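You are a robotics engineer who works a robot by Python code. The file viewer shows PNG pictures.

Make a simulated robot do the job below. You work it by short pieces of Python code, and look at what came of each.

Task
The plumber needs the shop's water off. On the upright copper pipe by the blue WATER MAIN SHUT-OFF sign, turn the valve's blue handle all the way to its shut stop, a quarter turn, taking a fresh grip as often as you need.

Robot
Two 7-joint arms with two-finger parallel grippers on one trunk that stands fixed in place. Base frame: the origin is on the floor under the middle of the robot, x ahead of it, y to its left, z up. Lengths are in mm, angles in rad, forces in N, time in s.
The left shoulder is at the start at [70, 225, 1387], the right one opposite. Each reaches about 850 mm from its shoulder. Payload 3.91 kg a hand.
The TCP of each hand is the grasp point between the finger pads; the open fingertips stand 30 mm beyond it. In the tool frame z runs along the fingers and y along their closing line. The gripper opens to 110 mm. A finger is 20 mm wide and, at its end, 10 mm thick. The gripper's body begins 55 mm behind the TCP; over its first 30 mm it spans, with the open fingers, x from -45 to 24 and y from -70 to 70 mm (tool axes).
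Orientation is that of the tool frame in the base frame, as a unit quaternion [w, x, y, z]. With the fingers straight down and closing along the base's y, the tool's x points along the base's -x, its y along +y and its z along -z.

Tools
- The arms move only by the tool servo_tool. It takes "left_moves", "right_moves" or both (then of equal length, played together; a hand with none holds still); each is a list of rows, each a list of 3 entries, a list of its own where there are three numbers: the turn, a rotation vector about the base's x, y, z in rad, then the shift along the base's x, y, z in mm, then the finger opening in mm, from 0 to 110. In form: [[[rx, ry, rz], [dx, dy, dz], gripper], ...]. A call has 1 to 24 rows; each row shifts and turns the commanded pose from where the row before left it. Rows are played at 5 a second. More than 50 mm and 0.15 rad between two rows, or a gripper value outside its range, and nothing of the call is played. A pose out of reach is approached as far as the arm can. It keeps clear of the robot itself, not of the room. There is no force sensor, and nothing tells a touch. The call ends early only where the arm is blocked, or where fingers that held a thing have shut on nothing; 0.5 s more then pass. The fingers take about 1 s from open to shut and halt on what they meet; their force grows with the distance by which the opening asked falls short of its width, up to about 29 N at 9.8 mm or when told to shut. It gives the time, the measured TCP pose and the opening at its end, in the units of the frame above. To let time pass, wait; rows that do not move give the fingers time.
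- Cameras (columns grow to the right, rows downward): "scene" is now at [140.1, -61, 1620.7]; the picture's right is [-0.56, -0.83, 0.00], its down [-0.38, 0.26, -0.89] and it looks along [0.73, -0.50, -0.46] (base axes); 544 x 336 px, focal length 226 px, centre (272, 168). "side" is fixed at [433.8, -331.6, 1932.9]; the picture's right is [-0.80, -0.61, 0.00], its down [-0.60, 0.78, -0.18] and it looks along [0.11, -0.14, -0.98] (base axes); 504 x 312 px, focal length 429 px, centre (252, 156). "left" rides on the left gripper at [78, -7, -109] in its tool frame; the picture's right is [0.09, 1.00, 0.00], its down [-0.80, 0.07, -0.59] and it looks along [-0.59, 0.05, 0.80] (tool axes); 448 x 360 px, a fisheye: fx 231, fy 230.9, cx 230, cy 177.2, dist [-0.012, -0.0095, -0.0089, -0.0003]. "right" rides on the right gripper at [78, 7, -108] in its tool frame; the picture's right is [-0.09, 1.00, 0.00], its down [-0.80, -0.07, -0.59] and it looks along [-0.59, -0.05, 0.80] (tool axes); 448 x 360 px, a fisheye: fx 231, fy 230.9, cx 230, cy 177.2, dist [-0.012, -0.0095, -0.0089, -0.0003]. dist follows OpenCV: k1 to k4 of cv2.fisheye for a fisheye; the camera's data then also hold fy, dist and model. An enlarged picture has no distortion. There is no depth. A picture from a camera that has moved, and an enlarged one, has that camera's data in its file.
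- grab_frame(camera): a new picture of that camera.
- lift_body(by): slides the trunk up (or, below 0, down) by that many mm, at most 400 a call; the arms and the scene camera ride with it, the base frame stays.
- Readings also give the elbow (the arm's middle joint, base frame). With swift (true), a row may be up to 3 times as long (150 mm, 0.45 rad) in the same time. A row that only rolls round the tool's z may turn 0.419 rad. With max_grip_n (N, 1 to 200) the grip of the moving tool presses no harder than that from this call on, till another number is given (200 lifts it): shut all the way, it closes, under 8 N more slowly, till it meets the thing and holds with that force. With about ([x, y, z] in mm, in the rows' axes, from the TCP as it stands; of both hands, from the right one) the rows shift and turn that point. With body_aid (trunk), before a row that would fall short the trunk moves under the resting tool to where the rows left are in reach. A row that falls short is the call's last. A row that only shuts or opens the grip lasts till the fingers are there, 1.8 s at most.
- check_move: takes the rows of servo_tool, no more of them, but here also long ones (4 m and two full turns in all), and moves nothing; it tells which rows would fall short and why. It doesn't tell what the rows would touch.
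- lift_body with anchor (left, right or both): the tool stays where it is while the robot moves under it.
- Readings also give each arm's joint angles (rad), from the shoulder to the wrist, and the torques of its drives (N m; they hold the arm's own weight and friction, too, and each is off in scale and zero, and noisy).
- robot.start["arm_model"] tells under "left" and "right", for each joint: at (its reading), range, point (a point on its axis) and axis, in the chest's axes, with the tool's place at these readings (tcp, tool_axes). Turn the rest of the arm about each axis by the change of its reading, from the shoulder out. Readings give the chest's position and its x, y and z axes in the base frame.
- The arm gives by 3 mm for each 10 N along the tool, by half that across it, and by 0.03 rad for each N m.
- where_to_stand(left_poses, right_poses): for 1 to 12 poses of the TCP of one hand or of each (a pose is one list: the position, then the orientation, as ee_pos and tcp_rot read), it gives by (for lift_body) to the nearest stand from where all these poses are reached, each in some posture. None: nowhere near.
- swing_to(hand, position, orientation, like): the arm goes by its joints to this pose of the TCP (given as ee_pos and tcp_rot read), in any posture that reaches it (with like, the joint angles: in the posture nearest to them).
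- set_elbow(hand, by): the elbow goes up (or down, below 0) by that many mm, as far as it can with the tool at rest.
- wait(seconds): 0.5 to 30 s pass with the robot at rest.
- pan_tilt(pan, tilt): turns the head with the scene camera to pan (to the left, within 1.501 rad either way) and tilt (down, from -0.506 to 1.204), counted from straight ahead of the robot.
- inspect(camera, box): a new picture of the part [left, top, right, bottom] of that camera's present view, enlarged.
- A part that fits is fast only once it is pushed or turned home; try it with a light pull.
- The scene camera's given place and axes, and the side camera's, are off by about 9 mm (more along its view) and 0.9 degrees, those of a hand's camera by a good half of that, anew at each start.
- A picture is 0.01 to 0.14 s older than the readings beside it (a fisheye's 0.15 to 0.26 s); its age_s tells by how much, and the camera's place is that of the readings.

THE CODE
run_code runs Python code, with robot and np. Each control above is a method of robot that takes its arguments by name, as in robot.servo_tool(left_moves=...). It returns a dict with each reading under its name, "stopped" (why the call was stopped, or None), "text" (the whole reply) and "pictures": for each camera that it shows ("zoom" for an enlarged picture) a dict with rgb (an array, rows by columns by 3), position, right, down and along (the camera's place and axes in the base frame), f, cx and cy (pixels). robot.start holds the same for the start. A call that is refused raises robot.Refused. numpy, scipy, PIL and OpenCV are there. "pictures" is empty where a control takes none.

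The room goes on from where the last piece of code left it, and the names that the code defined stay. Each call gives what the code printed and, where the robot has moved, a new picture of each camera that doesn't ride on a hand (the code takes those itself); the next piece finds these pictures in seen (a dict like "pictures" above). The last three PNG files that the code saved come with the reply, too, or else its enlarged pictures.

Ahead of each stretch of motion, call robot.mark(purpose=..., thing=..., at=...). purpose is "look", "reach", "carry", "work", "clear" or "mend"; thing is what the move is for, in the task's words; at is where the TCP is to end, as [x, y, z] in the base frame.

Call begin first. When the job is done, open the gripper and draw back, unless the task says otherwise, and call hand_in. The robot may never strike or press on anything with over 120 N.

Request:
begin()

```text
The code runs in /workdir/runs/start0.
clock: 0.0
left_ee_pos: [441.3, -41.6, 1272.3]
left_tcp_rot: [0.0, 0.001, 1.0, 0.001]
left_width: 109.9
left_joint angles: [2.133, 0.089, -1.752, 1.543, -1.461, 0.56, 3.005]
left_joint torques: [16.58, 3.14, 5.35, -4.55, -0.19, -0.06, 0.11]
left_elbow: [323.3, 230.1, 1543.7]
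right_ee_pos: [338.1, -395.8, 1311.0]
right_tcp_rot: [0.0, 0.0, 1.0, 0.0]
right_width: 110.0
right_joint angles: [0.246, 2.306, -0.01, 2.131, -1.368, 0.74, 2.112]
right_joint torques: [5.72, 8.76, 5.79, -5.17, -0.05, 0.02, -0.01]
right_elbow: [39.2, -448.7, 1585.5]
trunk travel left (down, up): [-882.0, 58.0]
chest position: [5.1, -3.4, 1385.7]
chest axes: [[1.0, -0.0002, -0.0032], [0.0002, 1.0, 0.0019], [0.0032, -0.0019, 1.0]]
head pan, tilt: [-0.599, 0.478]
at 0 s; pictures: scene, side
```

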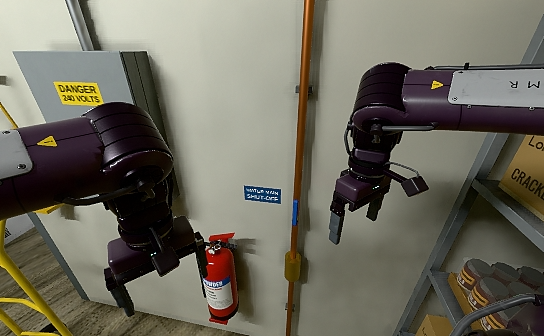

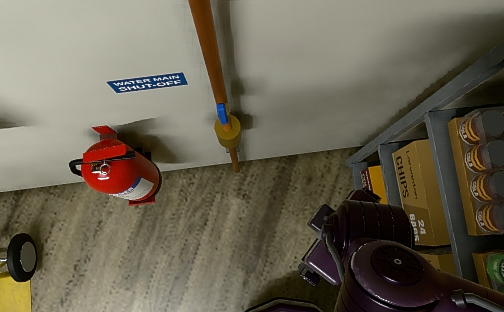

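```python
from PIL import Image
print(robot.start.keys())
print(robot.start['arm_model'])
a=robot.inspect(camera='scene',box=[255,185,335,295])
b=robot.inspect(camera='side',box=[190,85,270,165])
for n,p in (('a',a),('b',b)):
    z=p['pictures']['zoom']; print({k:v for k,v in z.items() if k!='rgb'}, z['rgb'].shape)
for k,z in robot.start['pictures'].items(): print(k,{k:v for k,v in z.items() if k!='rgb'})
```

```text
dict_keys(['stopped', 'text', 'clock', 'left_ee_pos', 'left_tcp_rot', 'left_width', 'left_joint angles', 'left_joint torques', 'left_elbow', 'right_ee_pos', 'right_tcp_rot', 'right_width', 'right_joint angles', 'right_joint torques', 'right_elbow', 'trunk travel left (down, up)', 'chest position', 'chest axes', 'head pan, tilt', 'pictures', 'arm_model'])
{'left': {'at': [2.13227, 0.08866, -1.75214, 1.54357, -1.46067, 0.5599, 3.00546], 'range': [[-1.15192, 2.96706], [-0.40143, 2.56563], [-2.56563, 2.56563], [0.03491, 2.51327], [-1.46608, 1.46608], [-2.00713, 2.00713], [-3.00197, 3.00197]], 'point': [[65.5, 157.6, 0.1], [65.5, 227.6, 0.0], [141.2, 235.6, 47.9], [321.3, 234.9, 157.8], [393.1, -41.3, 143.0], [432.9, -36.1, 79.7], [433.2, -36.2, 24.7]], 'axis': [[0.0, -1.0, 0.0019], [-0.5351, 0.0016, 0.8448], [-0.8415, -0.0896, -0.5329], [0.5128, 0.1781, -0.8398], [-0.8365, -0.1163, -0.5355], [-0.1354, 0.9908, -0.0035], [-0.0057, 0.0028, 1.0]], 'slides': [False, False, False, False, False, False, False], 'tcp': [434.0, -36.6, -110.3], 'tool_axes': [[-1.0, 0.0003, -0.0057], [0.0004, 1.0, -0.0028], [0.0057, -0.0028, -1.0]]}, 'right': {'at': [0.24574, 2.30558, -0.01047, 2.13087, -1.36886, 0.74002, 2.11115], 'range': [[-1.15192, 2.96706], [-0.40143, 2.56563], [-2.56563, 2.56563], [0.03491, 2.51327], [-1.46608, 1.46608], [-2.00713, 2.00713], [-3.00197, 3.00197]], 'point':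 [[65.5, -152.4, 0.7], [65.5, -222.4, 0.8], [50.6, -289.1, 59.4], [35.4, -444.8, 200.9], [302.4, -346.8, 173.6], [328.7, -390.3, 118.5], [329.1, -390.5, 63.5]], 'axis': [[0.0, -1.0, 0.0019], [-0.9692, -0.0005, -0.2464], [-0.1652, -0.7408, 0.6511], [-0.1726, 0.6717, 0.7204], [0.376, -0.6311, 0.6785], [0.8573, 0.5148, 0.0038], [0.0061, -0.0029, -1.0]], 'slides': [False, False, False, False, False, False, False], 'tcp': [329.9, -390.9, -71.5], 'tool_axes': [[-1.0, -0.0004, -0.0061], [-0.0003, 1.0, -0.0029], [0.0061, -0.0029, -1.0]]}}
{'position': array([ 140.1,  -61. , 1620.7]), 'right': array([-5.636e-01, -8.260e-01,  3.000e-04]), 'down': array([-0.3833,  0.2613, -0.8859]), 'along': array([ 0.7317, -0.4994, -0.4639]), 'f': 691.5, 'cx': 201.7, 'cy': -51.9, 'age_s': 0.035} (336, 544, 3)
{'position': array([ 433.8, -331.6, 1932.9]), 'right': array([-0.795 , -0.6066,  0.    ]), 'down': array([-0.5965,  0.7818, -0.1816]), 'along': array([ 0.1102, -0.1444, -0.9834]), 'f': 1671.6, 'cx': 337.8, 'cy': 276.9, 'age_s': 0.046} (312, 504, 3)
scene {'position': array([ 140.1,  -61. , 1620.7]), 'right': array([-5.636e-01, -8.260e-01,  3.000e-04]), 'down': array([-0.3833,  0.2613, -0.8859]), 'along': array([ 0.7317, -0.4994, -0.4639]), 'f': 226.4, 'cx': 272.0, 'cy': 168.0, 'age_s': 0.035}
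right {'position': array([ 260.5, -388.2, 1419.6]), 'right': array([8.740e-02, 9.961e-01, 7.000e-04]), 'down': array([ 0.8013, -0.0707,  0.5941]), 'along': array([ 0.5918, -0.0514, -0.8045]), 'f': 231.0, 'cx': 230.0, 'cy': 177.2, 'fy': 230.9, 'dist': array([-0.012 , -0.0095, -0.0089, -0.0003]), 'model': 'fisheye', 'age_s': 0.224}
left {'position': array([ 364.9,  -47.9, 1381.5]), 'right': array([-8.670e-02,  9.963e-01,  1.000e-04]), 'down': array([0.8013, 0.0697, 0.5942]), 'along': array([ 0.592 ,  0.0516, -0.8043]), 'f': 231.0, 'cx': 230.0, 'cy': 177.2, 'fy': 230.9, 'dist': array([-0.012 , -0.0095, -0.0089, -0.0003]), 'model': 'fisheye', 'age_s': 0.18}
side {'position': array([ 433.8, -331.6, 1932.9]), 'right': array([-0.795 , -0.6066,  0.    ]), 'down': array([-0.5965,  0.7818, -0.1816]), 'along': array([ 0.1102, -0.1444, -0.9834]), 'f': 428.6, 'cx': 252.0, 'cy': 156.0, 'age_s': 0.046}
at 0 s; pictures: 002_zoom.png, 003_zoom.png
```

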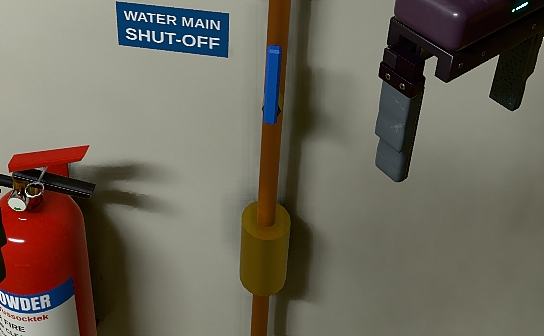

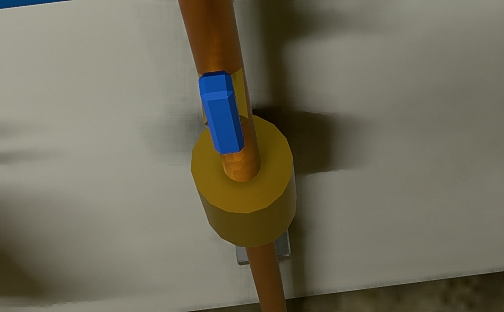

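```python
a=robot.inspect(camera='scene',box=[275,192,315,236])['pictures']['zoom']
b=robot.inspect(camera='side',box=[203,93,243,133])['pictures']['zoom']
r=robot.grab_frame(camera='right')['pictures']['right']
l=robot.grab_frame(camera='left')['pictures']['left']
def info(z): print({k:v for k,v in z.items() if k!='rgb'}, z['rgb'].shape)
def save(z,n,s=2):
    im=Image.fromarray(z['rgb'] if isinstance(z,dict) else z); im.resize((im.width*s,im.height*s),Image.LANCZOS).save(n)
info(a);info(b)
save(a,'a.png');save(b,'b.png');save(np.hstack([l['rgb'],r['rgb']]),'c.png')
```

```text
{'position': array([ 140.1,  -61. , 1620.7]), 'right': array([-5.636e-01, -8.260e-01,  3.000e-04]), 'down': array([-0.3833,  0.2613, -0.8859]), 'along': array([ 0.7317, -0.4994, -0.4639]), 'f': 1728.7, 'cx': 96.4, 'cy': -183.3, 'age_s': 0.035} (336, 544, 3)
{'position': array([ 433.8, -331.6, 1932.9]), 'right': array([-0.795 , -0.6066,  0.    ]), 'down': array([-0.5965,  0.7818, -0.1816]), 'along': array([ 0.1102, -0.1444, -0.9834]), 'f': 3343.1, 'cx': 478.2, 'cy': 491.4, 'age_s': 0.046} (312, 504, 3)
at 0 s; pictures: a.png, b.png, c.png
```

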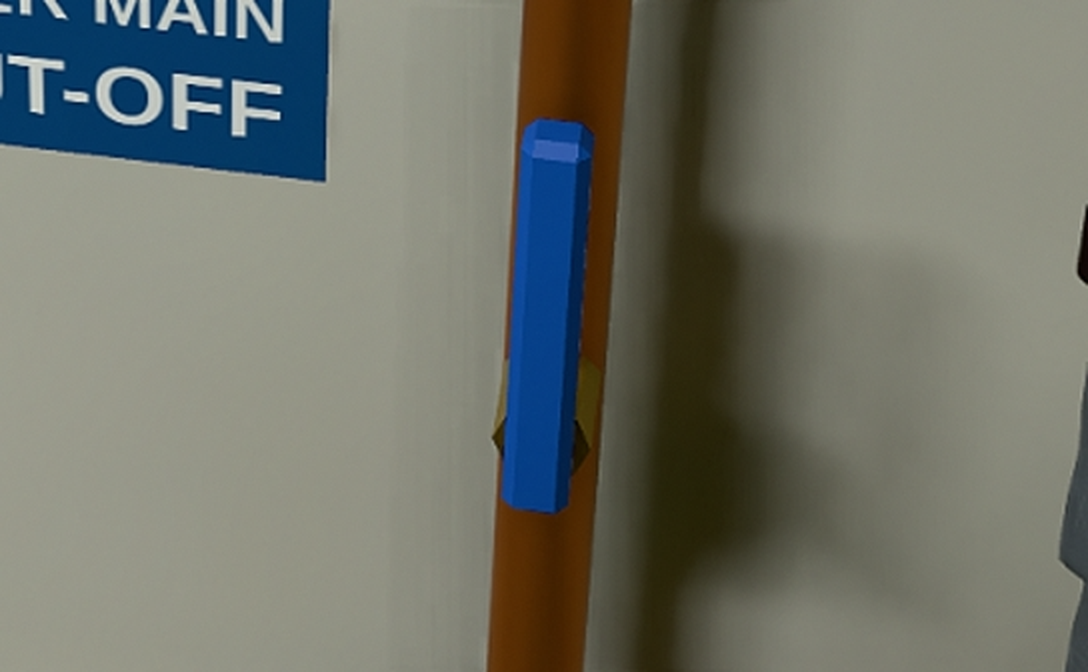

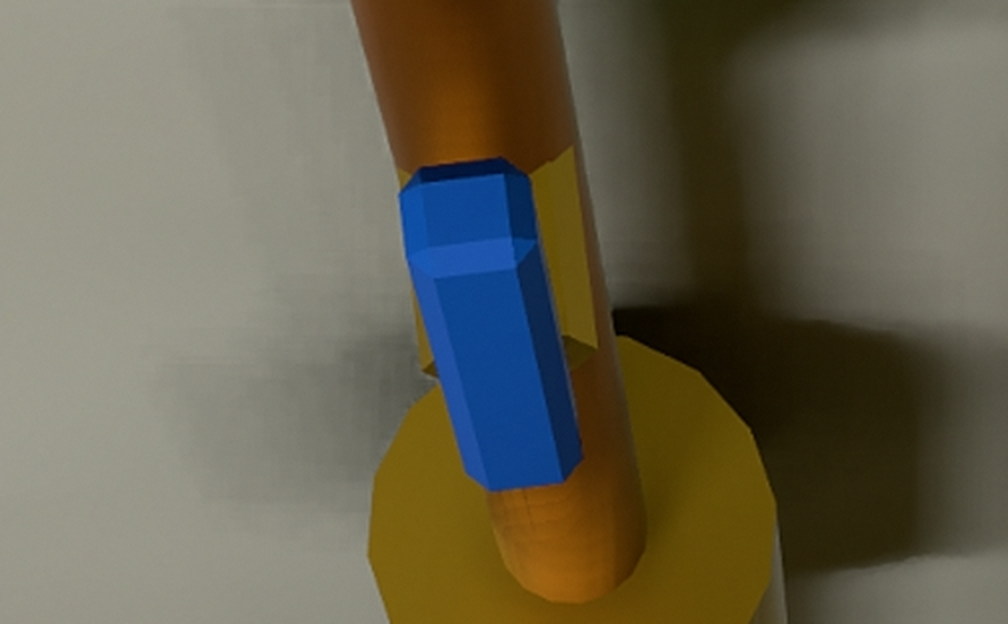

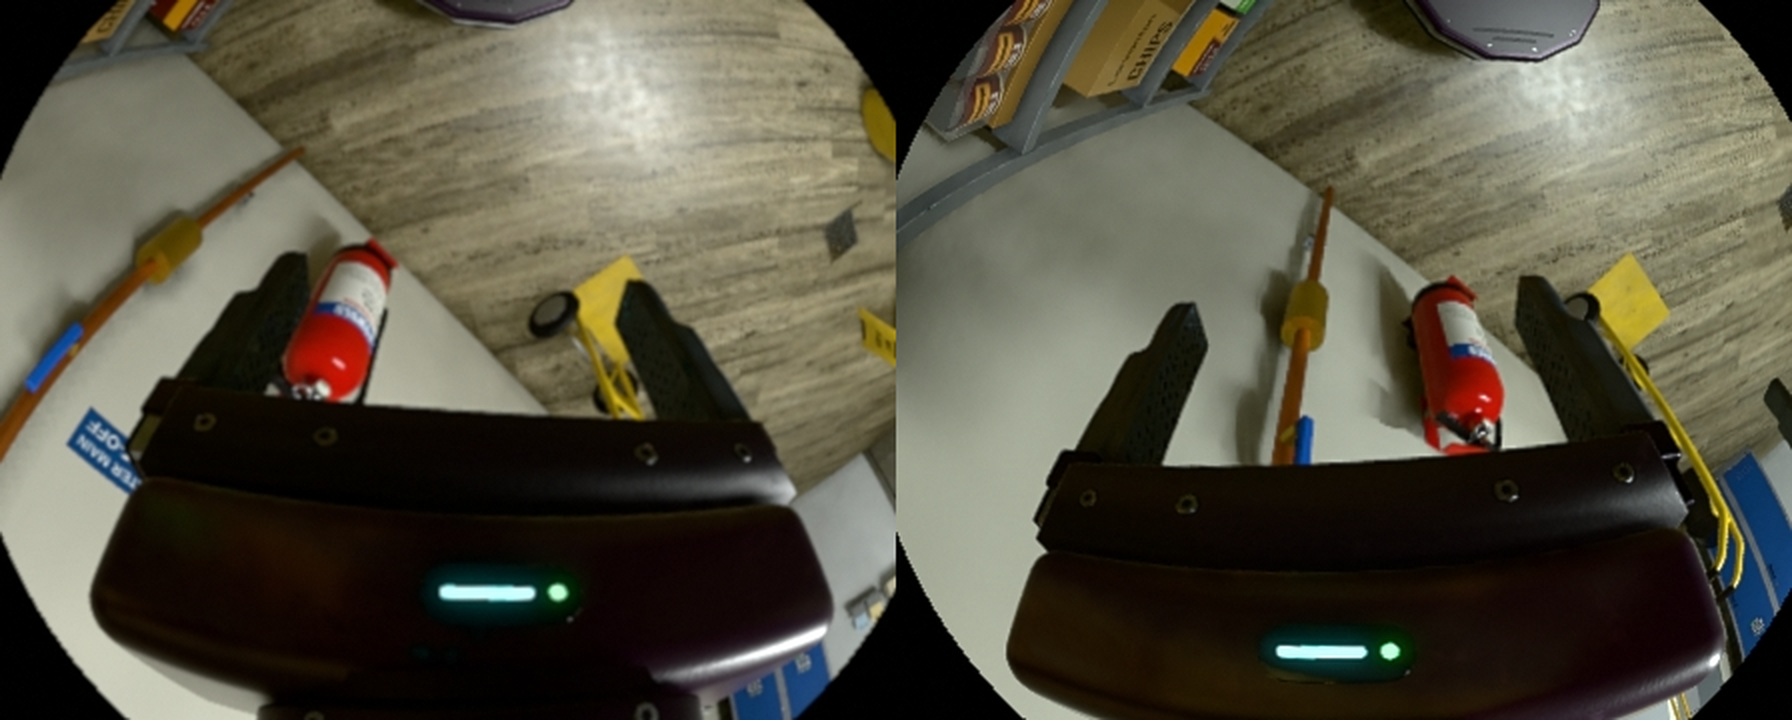

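```python
c=robot.inspect(camera='right',box=[175,190,225,240])['pictures']['zoom']
d=robot.inspect(camera='left',box=[2,152,54,204])['pictures']['zoom']
info(c);info(d)
save(c,'c.png');save(d,'d.png')
```

```text
{'position': array([ 260.5, -388.2, 1419.6]), 'right': array([8.740e-02, 9.961e-01, 7.000e-04]), 'down': array([ 0.8013, -0.0707,  0.5941]), 'along': array([ 0.5918, -0.0514, -0.8045]), 'f': 1671.2, 'cx': 450.2, 'cy': -60.6, 'age_s': 0.224} (448, 448, 3)
{'position': array([ 364.9,  -47.9, 1381.5]), 'right': array([-8.670e-02,  9.963e-01,  1.000e-04]), 'down': array([0.8013, 0.0697, 0.5942]), 'along': array([ 0.592 ,  0.0516, -0.8043]), 'f': 661.0, 'cx': 1090.7, 'cy': 220.0, 'age_s': 0.18} (448, 448, 3)
at 0 s; pictures: c.png, d.png
```

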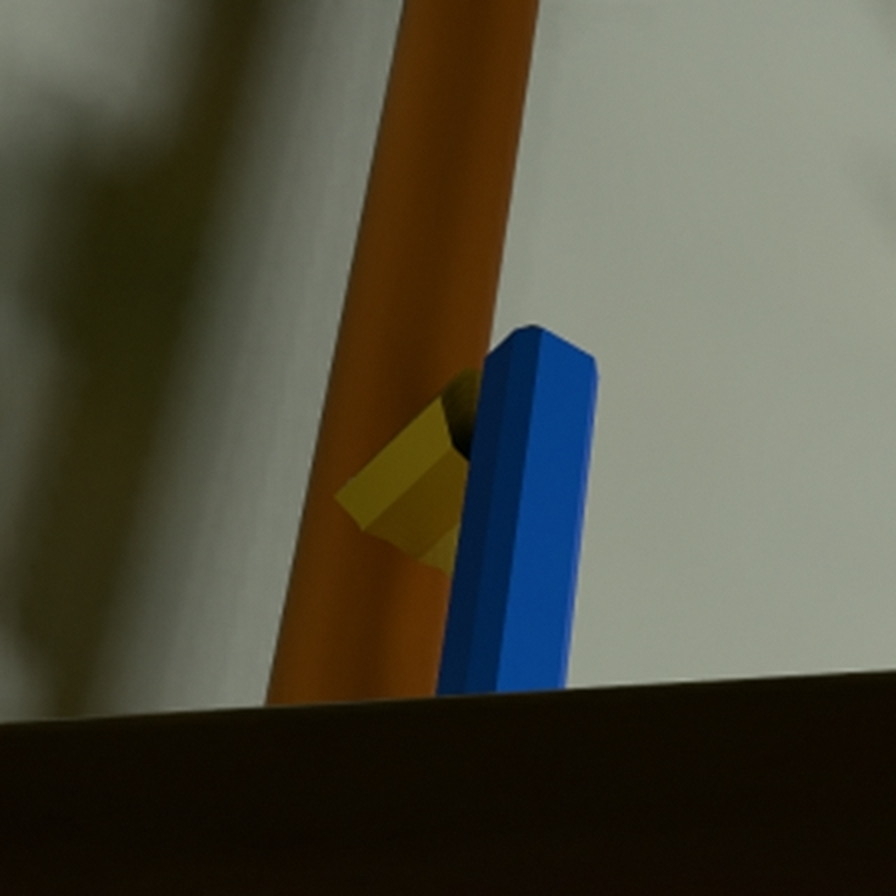

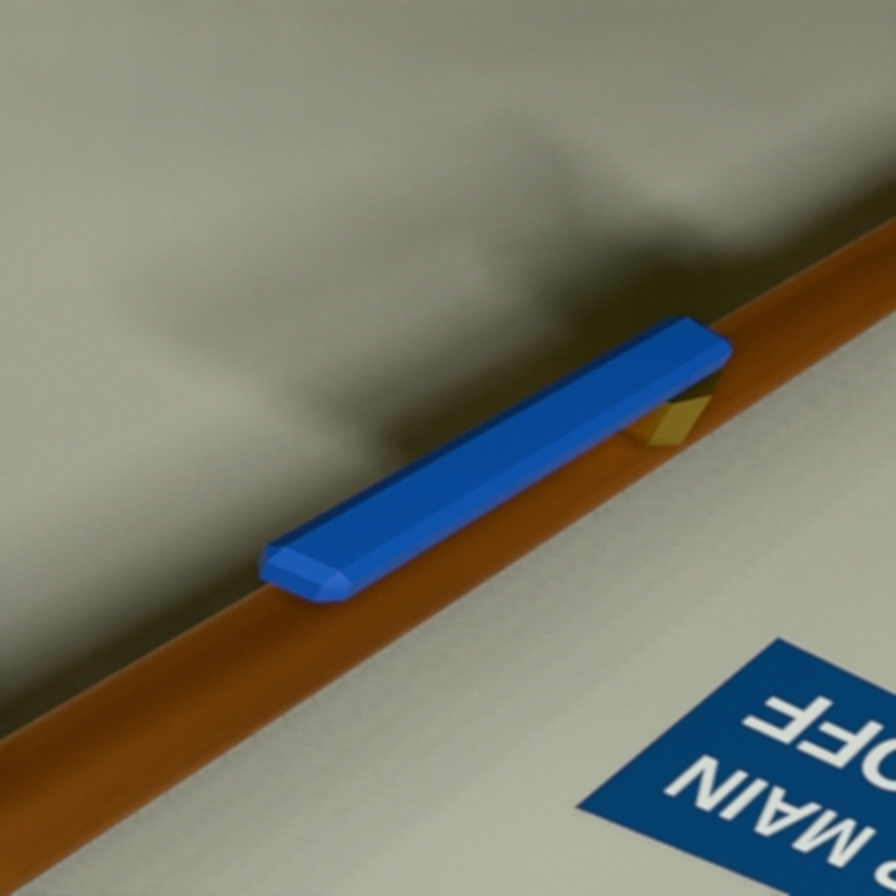

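```python
np.set_printoptions(precision=3,suppress=True)
import cv2
def ray(z,u,v,s=2):
    u=(u+0.5)/s-0.5; v=(v+0.5)/s-0.5
    if z.get('model')=='fisheye':
        K=np.array([[z['f'],0,z['cx']],[0,z['fy'],z['cy']],[0,0,1]])
        x,y=cv2.fisheye.undistortPoints(np.array([[[u,v]]],float),K,np.array(z['dist'],float))[0,0]
    else: x=(u-z['cx'])/z['f']; y=(v-z['cy'])/z['f']
    w=z['along']+x*z['right']+y*z['down']
    return z['position'],w/np.linalg.norm(w)
def tri(rs):
    A=np.zeros((3,3));B=np.zeros(3)
    for p,w in rs:
        M=np.eye(3)-np.outer(w,w);A+=M;B+=M@p
    X=np.linalg.solve(A,B)
    return X,[round(float(np.linalg.norm(np.cross(X-p,w))),1) for p,w in rs]
def proj(z,X,s=2):
    q=X-z['position'];return (np.array([z['cx']+z['f']*q@z['right']/(q@z['along']),z['cy']+z['f']*q@z['down']/(q@z['along'])])+.5)*s-.5
obs={'TL':[(a,533,159),(b,434,278),(d,336,569)],'TR':[(a,577,163),(b,516,270),(d,291,546)],
'BL':[(a,513,508),(b,486,490),(c,594,358),(d,728,341)],'BR':[(a,555,513),(b,563,483),(c,541,329),(d,686,318)]}
for k,o in obs.items(): print(k,tri([ray(*x) for x in o]))
def onz(rr,z0):
    p,w=rr;return p+w*(z0-p[2])/w[2]
S=robot.start['pictures']
for nm,z,pts,s in (('side',S['side'],[(0,192),(345,148)],1),('left',l,[(190,57),(545,412)],2),('right',r,[(1192-896,105),(1420-896,268)],2)):
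    P=[onz(ray(z,*p,s),0) for p in pts]; t=P[1]-P[0]; print(nm,P,np.degrees(np.arctan2(t[1],t[0])))
e=robot.inspect(camera='side',box=[100,60,195,105])['pictures']['zoom']
f=robot.inspect(camera='scene',box=[238,180,288,210])['pictures']['zoom']
g=robot.inspect(camera='side',box=[0,100,360,240])['pictures']['zoom']
save(e,'e.png');save(f,'f.png');save(g,'g.png')
```

```text
TL (array([ 624.651, -481.696, 1144.546]), [7.4, 3.7, 6.3])
TR (array([ 617.862, -488.631, 1144.144]), [7.9, 3.5, 6.4])
BL (array([ 622.988, -475.243, 1044.829]), [10.0, 3.8, 7.5, 8.6])
BR (array([ 615.165, -482.204, 1045.592]), [9.8, 3.8, 7.4, 8.7])
side [array([1454.83 ,  206.323,    0.   ]), array([ 332.877, -904.79 ,    0.   ])] -135.27813903486262
left [array([ 296.058, -906.503,    0.   ]), array([1646.239,  417.418,    0.   ])] 44.43736688123519
right [array([ 312.463, -897.456,    0.   ]), array([ 956.675, -230.988,    0.   ])] 45.97284419444084
at 0 s; pictures: e.png, f.png, g.png
```

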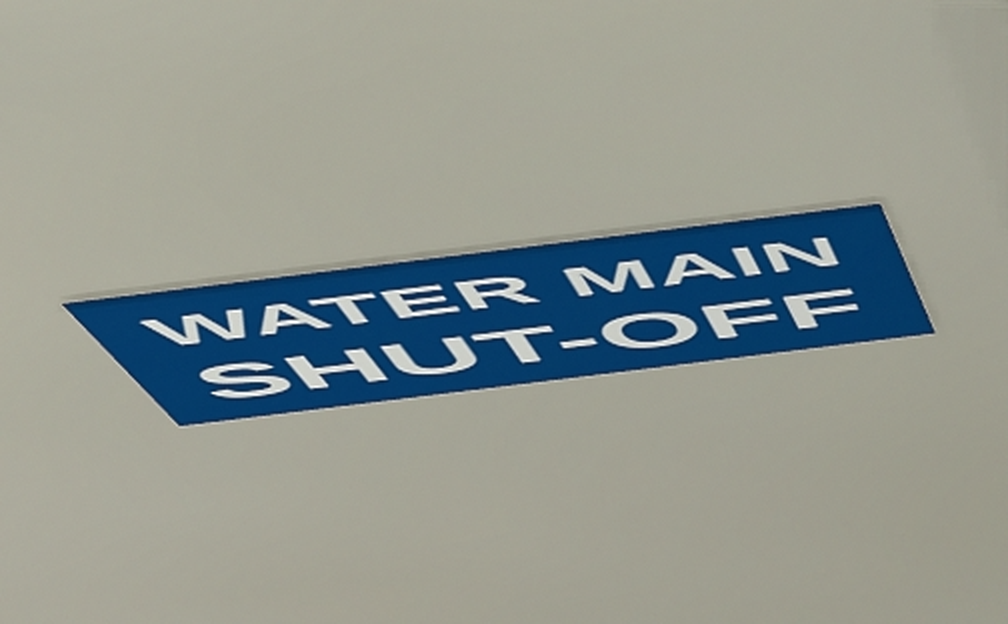

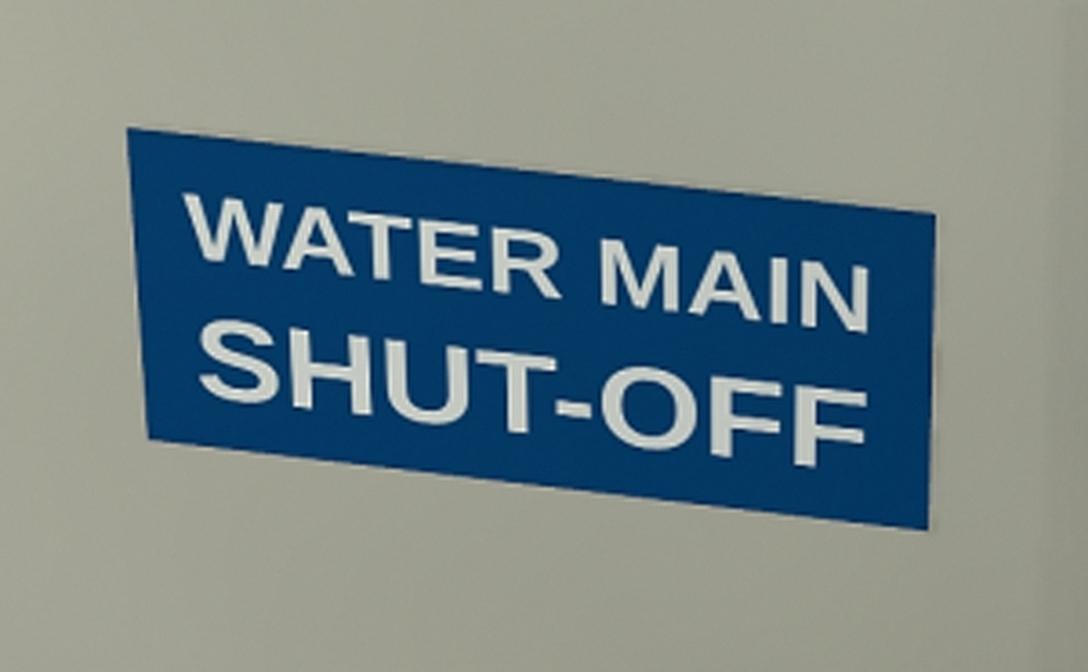

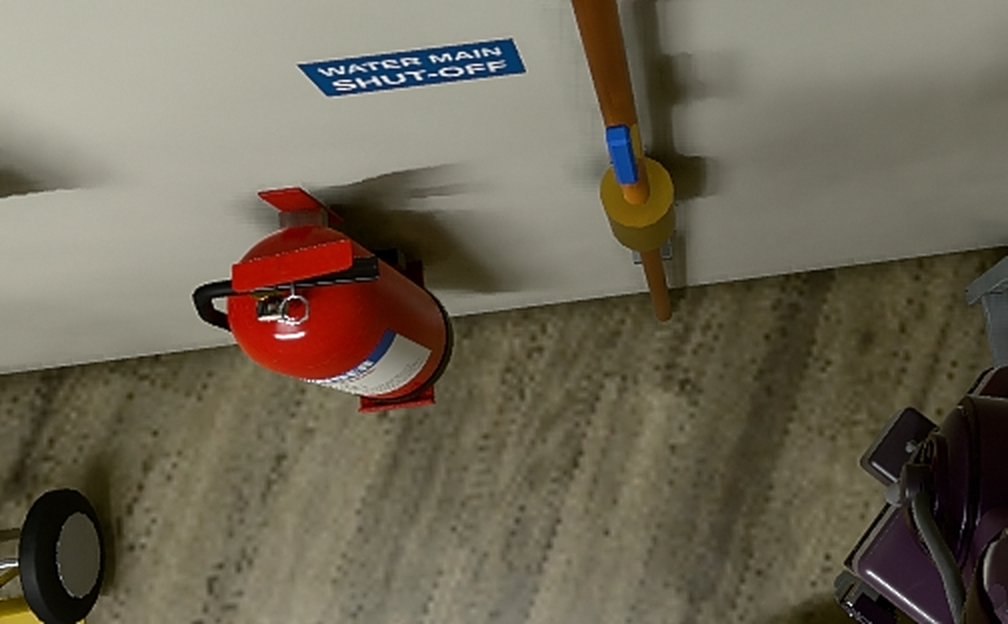

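```python
from scipy.optimize import least_squares
from scipy.spatial.transform import Rotation as Ro
UP=np.array([0,0,1.])
def camfix(z,e6):
    R=np.array([z['right'],z['down'],z['along']]).T
    u_,_,vt=np.linalg.svd(R);R=u_@vt
    R2=R@Ro.from_rotvec(e6[3:]).as_matrix()
    o=dict(z);o['position']=z['position']+R@e6[:3];o['right'],o['down'],o['along']=R2.T
    return o
cams=['scene','side','left','right']
# model: origin O = mid of the front face's bottom edge; t right, n into the wall
def model(x):
    O=x[:3];yaw=x[3];n=np.array([np.cos(yaw),np.sin(yaw),0]);t=np.cross(n,UP)
    w,L=x[4:6];P=lambda u,v,h:O+u*t+v*n+h*UP
    su0,su1,sv,sh0,sh1=x[6:11]
    M={'TL':P(-w/2,0,L),'TR':P(w/2,0,L),'BL':P(-w/2,0,0),'BR':P(w/2,0,0),
     'sTL':P(su0,sv,sh1),'sTR':P(su1,sv,sh1),'sBL':P(su0,sv,sh0),'sBR':P(su1,sv,sh0)}
    hr,hh,hv,hv2,ch,dp=x[11:17]
    M.update(hR=P(hr,hv,hh),hL=P(-hr,hv,hh),hTR=P(hr/2,hv,hh+hr*.866),hTL=P(-hr/2,hv,hh+hr*.866),hRb=P(hr,hv2,hh),hLb=P(-hr,hv2,hh),
      tFL=P(-w/2,ch,L+ch),tFR=P(w/2,ch,L+ch),tBL=P(-w/2,dp-ch,L+ch),tBR=P(w/2,dp-ch,L+ch))
    return M,O,n,t
OB=[]
nm={id(a):'scene',id(b):'side',id(c):'right',id(d):'left',id(e):'side',id(f):'scene'}
obs.update(sTL=[(e,62,304),(f,126,127)],sTR=[(e,881,204),(f,936,214),(d,576,807)],sBL=[(e,180,426),(f,148,438)],sBR=[(e,935,333),(f,928,531),(d,778,637),(a,326,182)],
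 hR=[(a,590,449),(b,597,349),(c,441,397)],hL=[(a,492,437),(b,423,370),(d,710,396)],hTR=[(c,453,447)],hRb=[(c,334,496),(b,573,146)],hLb=[(d,680,445)],
 tFL=[(b,428,245),(a,534,139)],tFR=[(b,512,238),(a,579,142)],tBL=[(b,421,181),(a,538,120)],tBR=[(b,505,174),(a,582,123)])
for k,o in obs.items():
    for z,u,v in o: OB.append((k,nm[id(z)],z,u,v))
NM=17
def res(x):
    M,O,n,t=model(x);out=[]
    E={cn:x[NM+6*i:NM+6+6*i] for i,cn in enumerate(cams)}
    for k,cn,z,u,v in OB: out+=list((proj(camfix(z,E[cn]),M[k])-[u,v])/2.0)
    for cn in cams:
        s=1 if cn in('scene','side') else .55
        out+=list(E[cn][:3]/(np.array([5,5,8])*s))+list(E[cn][3:]/(0.009*s))
    return np.array(out)
x0=np.r_[620,-480,1045,-np.pi/4,10,100,-200,-60,85,1100,1170,11,10,18,40,4,18,np.zeros(24)]
sol=least_squares(res,x0,x_scale='jac',loss='soft_l1');x=sol.x
sd=np.sqrt(np.diag(np.linalg.inv(sol.jac.T@sol.jac)))
print(x[:NM],np.degrees(x[3]));print(sd[:NM]);print(x[NM:].reshape(4,6))
for o,rr in zip(OB,res(x)[:2*len(OB)].reshape(-1,2)*2):
    if np.abs(rr).max()>3: print(o[0],o[1],rr)
M,O,n,t=model(x)
def quat(R): q=Ro.from_matrix(R).as_quat(); return [q[3],q[0],q[1],q[2]]
def rot(q): return Ro.from_quat([q[1],q[2],q[3],q[0]]).as_matrix()
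R0=rot(robot.start['right_tcp_rot']);p0=np.array(robot.start['right_ee_pos'])
for sx in(-1,1):
    X=sx*UP;Rg=np.array([X,np.cross(n,X),n]).T
    hub=O+UP*x[12]+n*4; pg=hub+UP*70; pre=pg-n*100
    rows=[[list(Ro.from_matrix(Rg@R0.T).as_rotvec()),list(pre-p0),60],[[0,0,0],list(pg-pre),60]]
    pp=pg
    for i in range(1,11):
        pn=hub+Ro.from_rotvec(n*np.pi/2*i/10).apply(UP*70);rows.append([list(n*np.pi/20),list(pn-pp),60]);pp=pn
    print(sx,robot.check_move(right_moves=rows)['text'])
```

```text
[ 4.648e+02 -3.646e+02  1.244e+03 -8.909e-01  4.785e+00  4.573e+01
  1.807e+09  6.967e+08 -5.396e+09  4.119e+09  3.607e+09  5.537e+00
  2.375e+00  8.276e+00  2.091e+01  1.214e+00  6.675e+00] -51.04549209343067
[1.049e+01 1.464e+01 1.298e+01 1.860e-02 2.578e-01 1.457e+00 4.014e+13
 1.548e+13 1.199e+14 9.150e+13 8.012e+13 3.309e-01 6.497e-01 8.794e-01
 1.421e+00 3.158e-01 4.713e-01]
[[  -0.668   30.988  203.455   -0.01     0.101    0.047]
 [  40.281  584.937   -0.107    0.552   -0.035    0.121]
 [-175.026   -0.411  -33.53     0.055    0.169   -0.001]
 [  66.636   21.39     2.724   -0.001    0.002    0.004]]
TL side [ 36.351 -59.266]
TL left [18.25   7.546]
TR side [ -6.739 -56.878]
BL scene [-3.855 -0.413]
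BL side [33.911 -0.835]
BL right [-3.506  3.999]
BR side [-5.74   0.749]
BR right [3.76  1.117]
BR left [ 0.733 -8.213]
sTL side [   0.791 -147.867]
sTR side [ -17.622 -161.379]
sTR left [ 81.626 -55.152]
sBL side [ 0.833 17.208]
sBR left [-2.013  6.542]
hR side [-22.88   73.486]
hR right [ -1.449 -11.942]
hL scene [-3.117 -2.205]
hL side [65.06  64.952]
hL left [-15.058   3.315]
hTR right [7.315 1.655]
hRb right [ -0.772 -30.678]
hRb side [ -6.893 210.143]
hLb left [-54.967   1.678]
tFL side [ 40.27 -40.28]
tFR side [ -4.816 -38.892]
tFR scene [2.408 5.312]
tBL side [44.802  0.99 ]
-1 right hand would fall short: row 1, 2, 3, 4, 5, 6, 7, 8, 9, 10, 11, 12 (row 1: joint 4, 5 at its end (1 is at the shoulder); short by 79.0 mm and 1.134 rad; another posture of the arm reaches the last pose; with body_aid the robot looks for a place from which the rows are in reach)
1 right hand would fall short: row 1, 2, 3, 4, 5, 6, 7, 8, 9, 10, 11, 12 (row 1: joint 2, 5 at its end (1 is at the shoulder); short by 95.0 mm and 1.92 rad; another posture of the arm reaches the last pose; with body_aid the robot looks for a place from which the rows are in reach)
at 0 s; pictures: scene, side
```

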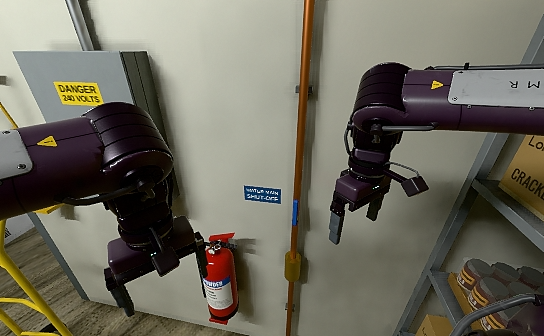

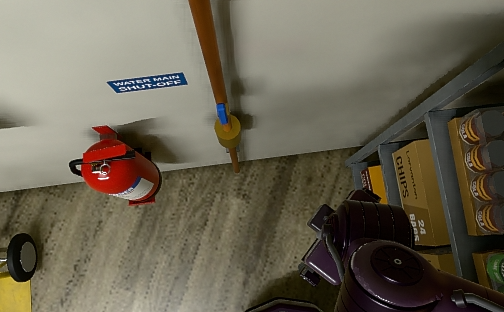

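```python
x0=np.r_[620,-480,1045,-np.pi/4,10,100,-200,-60,85,55,125,11,10,18,40,4,18,np.zeros(24)]
sol=least_squares(res,x0,x_scale='jac');sol=least_squares(res,sol.x,x_scale='jac',loss='soft_l1');x=sol.x
sd=np.sqrt(np.diag(np.linalg.inv(sol.jac.T@sol.jac)))
print(x[:NM],np.degrees(x[3]));print(sd[:NM]);print(x[NM:].reshape(4,6))
for o,rr in zip(OB,res(x)[:2*len(OB)].reshape(-1,2)*2):
    if np.abs(rr).max()>3: print(o[0],o[1],rr)
M,O,n,t=model(x)
for sx in(-1,1):
    X=sx*UP;Rg=np.array([X,np.cross(n,X),n]).T
    hub=O+UP*x[12]+n*4; pg=hub+UP*70; pre=pg-n*100
    rows=[[list(Ro.from_matrix(Rg@R0.T).as_rotvec()),list(pre-p0),60],[[0,0,0],list(pg-pre),60]]
    pp=pg
    for i in range(1,11):
        pn=hub+Ro.from_rotvec(n*np.pi/2*i/10).apply(UP*70);rows.append([list(n*np.pi/20),list(pn-pp),60]);pp=pn
    print(sx,robot.check_move(right_moves=rows)['text'])
```

```text
[ 616.164 -474.504 1045.072   -0.787   10.059  103.265 -215.042  -65.197
   89.198   22.038   91.631   11.84     6.999   16.04    44.812    3.21
   14.382] -45.1098812379031
[4.655 4.039 6.284 0.005 0.197 1.305 2.62  0.841 1.314 0.872 1.252 0.204
 0.505 0.417 0.71  0.204 0.391]
[[-5.587  4.288 -7.325 -0.006 -0.004 -0.001]
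 [-1.409  2.355  3.528 -0.006  0.002 -0.004]
 [-1.313  3.622 -0.335  0.    -0.001 -0.003]
 [-1.478 -1.571 -1.603  0.003 -0.004 -0.001]]
TL left [5.967 1.259]
TR left [-3.134 -0.15 ]
BL side [3.972 0.994]
BL left [-3.458 -0.087]
hTR right [10.588 15.54 ]
-1 right hand would fall short: row 1, 2, 3, 4, 5, 6, 7, 8, 9, 10, 11, 12 (row 1: joint 1 at its end (1 is at the shoulder); short by 35.0 mm and 0.209 rad; another posture of the arm reaches the last pose; with body_aid the robot looks for a place from which the rows are in reach)
1 right hand would fall short: row 1, 2, 3, 4, 5, 6, 7, 8, 9, 10, 11, 12 (row 1: joint 2, 5 at its end (1 is at the shoulder); short by 187.0 mm and 1.728 rad; another posture of the arm reaches the last pose; with body_aid the robot looks for a place from which the rows are in reach)
at 0 s; pictures: scene, side
```

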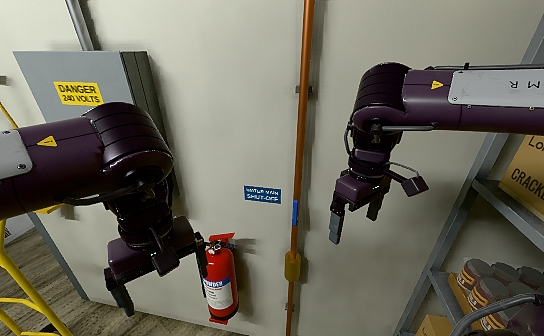

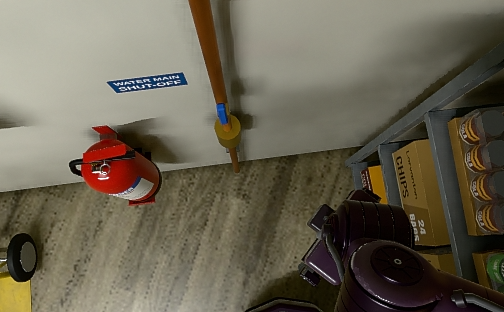

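```python
AM=robot.start['arm_model']
CP=np.array(robot.start['chest position']);CA=np.array(robot.start['chest axes']).T
def fk(q,side='right',dz=0,full=False):
    m=AM[side];R=np.eye(3);p=np.zeros(3);pts=[]
    for i in range(7):
        pt=np.array(m['point'][i]);ax=np.array(m['axis'][i]);ax=ax/np.linalg.norm(ax)
        pts.append(CP+UP*dz+CA@(R@pt+p))
        Ri=Ro.from_rotvec(ax*(q[i]-m['at'][i])).as_matrix()
        p=p+R@(pt-Ri@pt);R=R@Ri
    P=CP+UP*dz+CA@(R@np.array(m['tcp'])+p);RR=CA@R@np.array(m['tool_axes']).T
    return (P,RR,np.array(pts)) if full else (P,RR)
def ik(P,R,q0,side='right',dz=0,w=0.3):
    rg=np.array(AM[side]['range'])
    def rs(q):
        p,Rr=fk(q,side,dz);return np.r_[p-P,300*Ro.from_matrix(Rr@R.T).as_rotvec(),w*(q-q0)]
    s=least_squares(rs,np.clip(q0,rg[:,0]+1e-3,rg[:,1]-1e-3),bounds=(rg[:,0],rg[:,1]),max_nfev=60)
    return s.x,np.linalg.norm(s.fun[:6])
q0=np.array(robot.start['right_joint angles']);print(fk(q0,full=True))
rg=np.array(AM['right']['range']);rng=np.random.default_rng(0)
for sx in(-1,1):
    X=sx*UP;Rg=np.array([X,np.cross(n,X),n]).T
    print('sx',sx)
    for k in range(14):
        qi=q0 if k==0 else rng.uniform(rg[:,0],rg[:,1])
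        q,er=ik(pg,Rg,qi)
        if er<1: print(k,q,fk(q,full=True)[2][3].round())
```

```text
(array([ 334.904, -394.098, 1312.618]), array([[-1.   , -0.   ,  0.004],
       [-0.   ,  1.   , -0.001],
       [-0.004, -0.001, -1.   ]]), array([[  70.572, -155.814, 1385.901],
       [  70.558, -225.815, 1385.868],
       [  55.81 , -292.598, 1444.412],
       [  40.978, -448.498, 1585.731],
       [ 307.895, -350.434, 1557.853],
       [ 334.107, -393.822, 1502.622],
       [ 334.39 , -393.928, 1447.62 ]]))
sx -1
0 [ 0.483  0.805 -0.954  1.38   1.154 -0.769  0.689] [ 183. -431. 1197.]
1 [ 0.53   0.833 -1.038  1.377  1.166 -0.812  0.73 ] [ 188. -436. 1206.]
3 [ 1.546 -0.305  2.566  1.429 -0.959 -0.4   -1.675] [ 360. -146. 1362.]
5 [ 0.395 -0.365  0.702  1.53   0.16   0.039 -0.525] [ 194. -131. 1129.]
6 [ 0.357 -0.319  0.624  1.528  0.224  0.03  -0.464] [ 187. -143. 1121.]
10 [ 1.457 -0.401  2.388  1.447 -0.87  -0.3   -1.559] [ 349. -121. 1339.]
11 [ 0.631  0.88  -1.211  1.372  1.182 -0.895  0.813] [ 198. -445. 1224.]
12 [ 1.52   0.922 -2.435  1.479  0.695 -1.375  1.784] [ 261. -457. 1361.]
13 [ 1.737  0.776 -2.566  1.507 -0.482 -1.399  2.928] [ 292. -428. 1406.]
sx 1
4 [ 0.43  -0.401  0.768  1.532  0.106  0.045  2.566] [ 201. -121. 1136.]
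5 [ 0.365  0.705 -0.717  1.393  1.104 -0.639 -2.576] [ 169. -410. 1170.]
6 [ 0.222 -0.028  0.243  1.499  0.556 -0.075  3.002] [ 156. -222. 1097.]
9 [ 1.546 -0.305  2.566  1.429 -0.959 -0.4    1.466] [ 360. -146. 1362.]
10 [ 1.546 -0.305  2.566  1.429 -0.959 -0.4    1.466] [ 360. -146. 1362.]
11 [ 1.496 -0.363  2.463  1.44  -0.908 -0.34   1.534] [ 354. -131. 1349.]
12 [ 0.222 -0.028  0.243  1.499  0.556 -0.075  3.002] [ 156. -222. 1097.]
at 0 s; pictures: none, as the robot has not moved
```

```python
X=-UP;Rg=np.array([X,np.cross(n,X),n]).T
hub=O+UP*x[12]+n*3;pg=hub+UP*70;pre=pg-n*110
def loc(P): return np.array([(P-hub)@t,(P-hub)@n,(P-hub)[2]])
for qs in ([0.483,0.805,-0.954,1.38,1.154,-0.769,0.689],[0.2,0.35,-0.2,1.6,0.8,-0.3,0.2]):
    qp,er=ik(pre,Rg,np.array(qs));print('pre',qp,er)
    for s in np.linspace(0,1,9):
        P,R,pts=fk(q0+(qp-q0)*s,full=True);print(round(s,2),P.round(),loc(P).round(),R[:,2],pts[3].round())
    q=qp
    for an in (0,30,60,95):
        Rr=Ro.from_rotvec(n*np.radians(an)).as_matrix();q,er=ik(hub+Rr@(UP*70),Rr@Rg,q);print(an,q,round(er,2))
def rows_from(poses,pa,Ra):
    rows=[]
    for P,R,gw in poses:
        rows.append([[float(v) for v in Ro.from_matrix(R@Ra.T).as_rotvec()],[float(v) for v in P-pa],float(gw)]);pa,Ra=P,R
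    return rows
poses=[(*fk(q0+(qp-q0)*s),60) for s in np.linspace(0,1,17)[1:]]+[(pg,Rg,60)]
for an in (20,40,60,80,95):
    Rr=Ro.from_rotvec(n*np.radians(an)).as_matrix();poses.append((hub+Rr@(UP*70),Rr@Rg,60))
o=robot.check_move(right_moves=rows_from(poses,p0,R0));print(o)
```

```text
pre [ 0.206  0.65  -0.78   1.696  1.466 -0.593  0.232] 0.0007583379562030197
0.0 [ 335. -394. 1313.] [ 143. -258.  261.] [ 0.004 -0.001 -1.   ] [  41. -448. 1586.]
0.12 [ 421. -369. 1279.] [  64. -216.  227.] [ 0.28   0.232 -0.932] [  54. -486. 1536.]
0.25 [ 499. -338. 1271.] [ -13. -182.  219.] [ 0.541  0.434 -0.721] [  68. -512. 1479.]
0.38 [ 563. -322. 1283.] [ -70. -149.  231.] [ 0.755  0.516 -0.404] [  83. -525. 1418.]
0.5 [ 607. -328. 1298.] [ -96. -113.  246.] [ 0.9    0.431 -0.068] [  96. -524. 1355.]
0.62 [ 626. -356. 1296.] [-91. -80. 244.] [0.964 0.188 0.188] [ 109. -510. 1294.]
0.75 [ 621. -389. 1265.] [-63. -60. 213.] [ 0.946 -0.145  0.29 ] [ 120. -483. 1238.]
0.88 [ 591. -409. 1204.] [-28. -67. 151.] [ 0.854 -0.473  0.218] [ 129. -444. 1188.]
1.0 [ 541. -399. 1122.] [  -0. -110.   70.] [ 0.706 -0.708 -0.   ] [ 135. -396. 1147.]
0 [ 0.388  0.731 -0.772  1.393  1.122 -0.671  0.592] 0.01
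30 [ 0.222  0.724 -0.571  1.455  1.057 -0.572  1.095] 0.0
60 [ 0.1    0.646 -0.397  1.439  0.98  -0.434  1.606] 0.0
95 [ 0.063  0.495 -0.249  1.334  0.894 -0.242  2.182] 0.0
pre [-0.029  0.249 -0.267  1.772  1.079 -0.254  0.018] 0.00020996752301101953
0.0 [ 335. -394. 1313.] [ 143. -258.  261.] [ 0.004 -0.001 -1.   ] [  41. -448. 1586.]
0.12 [ 414. -348. 1277.] [  54. -236.  225.] [ 0.231  0.291 -0.928] [  61. -493. 1524.]
0.25 [ 483. -297. 1272.] [ -31. -223.  220.] [ 0.443  0.556 -0.703] [  79. -519. 1453.]
0.38 [ 541. -265. 1292.] [ -95. -205.  240.] [ 0.628  0.691 -0.359] [  92. -526. 1376.]
0.5 [ 584. -266. 1316.] [-124. -173.  264.] [0.778 0.628 0.014] [ 100. -512. 1299.]
0.62 [ 610. -301. 1322.] [-118. -130.  270.] [0.881 0.367 0.299] [ 102. -480. 1228.]
0.75 [ 614. -352. 1292.] [-85. -92. 240.] [ 0.915 -0.021  0.404] [  99. -430. 1167.]
0.88 [ 591. -393. 1221.] [-40. -79. 169.] [ 0.86  -0.42   0.292] [  91. -367. 1121.]
1.0 [ 541. -399. 1122.] [  -0. -110.   70.] [ 0.706 -0.708 -0.   ] [  81. -295. 1093.]
0 [ 0.197  0.314 -0.145  1.454  0.854 -0.282  0.186] 0.0
30 [ 0.105  0.24   0.037  1.521  0.718 -0.205  0.655] 0.0
60 [ 0.065  0.136  0.203  1.511  0.572 -0.092  1.131] 0.0
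95 [0.098 0.005 0.38  1.415 0.41  0.07  1.654] 0.0
{'stopped': None, 'text': 'every row is in reach', 'every row is in reach': '', 'pictures': {}}
at 0 s; pictures: scene, side
```

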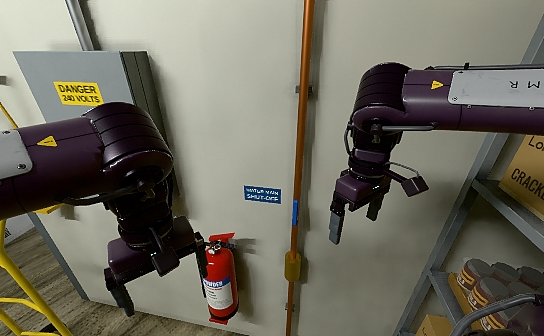

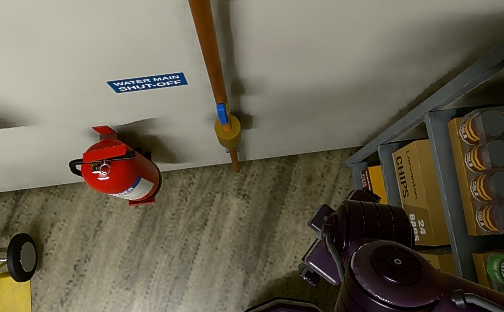

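```python
E={cn:x[NM+6*i:NM+6+6*i] for i,cn in enumerate(cams)}
sd_=camfix(S['side'],E['side']);sc_=camfix(S['scene'],E['scene'])
print('post foot',loc(onz(ray(sd_,347,163,1),0)), 'elbow now',loc(np.array(robot.start['right_elbow'])))
h=robot.inspect(camera='side',box=[330,30,504,312])['pictures']['zoom']
k_=robot.inspect(camera='scene',box=[380,0,544,336])['pictures']['zoom']
save(h,'h.png');save(k_,'k.png')
qa,_=ik(pre,Rg,np.array([0.483,0.805,-0.954,1.38,1.154,-0.769,0.689]))
rv=Ro.from_matrix(Rg@R0.T).as_rotvec()
def tail():
    ps=[(pg,Rg,60)]
    for an in (30,60,95):
        Rr=Ro.from_rotvec(n*np.radians(an)).as_matrix();ps.append((hub+Rr@(UP*70),Rr@Rg,60))
    return ps
def blend(qe,bp,br,N=18):
    ps=[]
    for s in np.linspace(0,1,N+1)[1:]:
        Pj,Rj=fk(q0+(qe-q0)*s);Pl=p0+(pre-p0)*s;Rl=Ro.from_rotvec(rv*s).as_matrix()@R0
        ps.append((Pl+bp*(Pj-Pl),Ro.from_rotvec(br*Ro.from_matrix(Rj@Rl.T).as_rotvec()).as_matrix()@Rl,110-50*s))
    return ps
for bp,br in ((0,0),(0.5,0),(1,0),(0,.5),(.3,.3),(.5,.5),(0,1),(.7,.7),(1,.5),(1,1)):
    print(bp,br,robot.check_move(right_moves=rows_from(blend(qa,bp,br)+tail(),p0,R0))['text'][:230])
```

```text
post foot [  501.715    18.636 -1052.072] elbow now [ 390.545 -428.473  533.428]
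0 0 right hand would fall short: row 14, 15, 17, 18, 19, 20, 21, 22 (row 14: joint 1, 7 at its end (1 is at the shoulder); short by 8.0 mm and 0.052 rad; another posture of the arm reaches the last pose; with body_aid the robot looks 
0.5 0 right hand would fall short: row 15, 16, 17, 18, 19, 20, 21, 22 (row 15: joint 1, 7 at its end (1 is at the shoulder); short by 18.0 mm and 0.087 rad; another posture of the arm reaches the last pose; with body_aid the robot looks
1 0 right hand would fall short: row 16, 17, 18, 19, 20, 21, 22 (row 16: joint 1, 7 at its end (1 is at the shoulder); short by 24.0 mm and 0.07 rad; another posture of the arm reaches the last pose; with body_aid the robot looks for 
0 0.5 every row is in reach
0.3 0.3 every row is in reach
0.5 0.5 every row is in reach
0 1 every row is in reach
0.7 0.7 every row is in reach
1 0.5 right hand would fall short: row 17, 18, 19, 20, 21, 22 (row 17: joint 1 at its end (1 is at the shoulder); short by 11.0 mm and 0.017 rad; another posture of the arm reaches the last pose; with body_aid the robot looks for a plac
1 1 every row is in reach
at 0 s; pictures: scene, side, h.png, k.png
```

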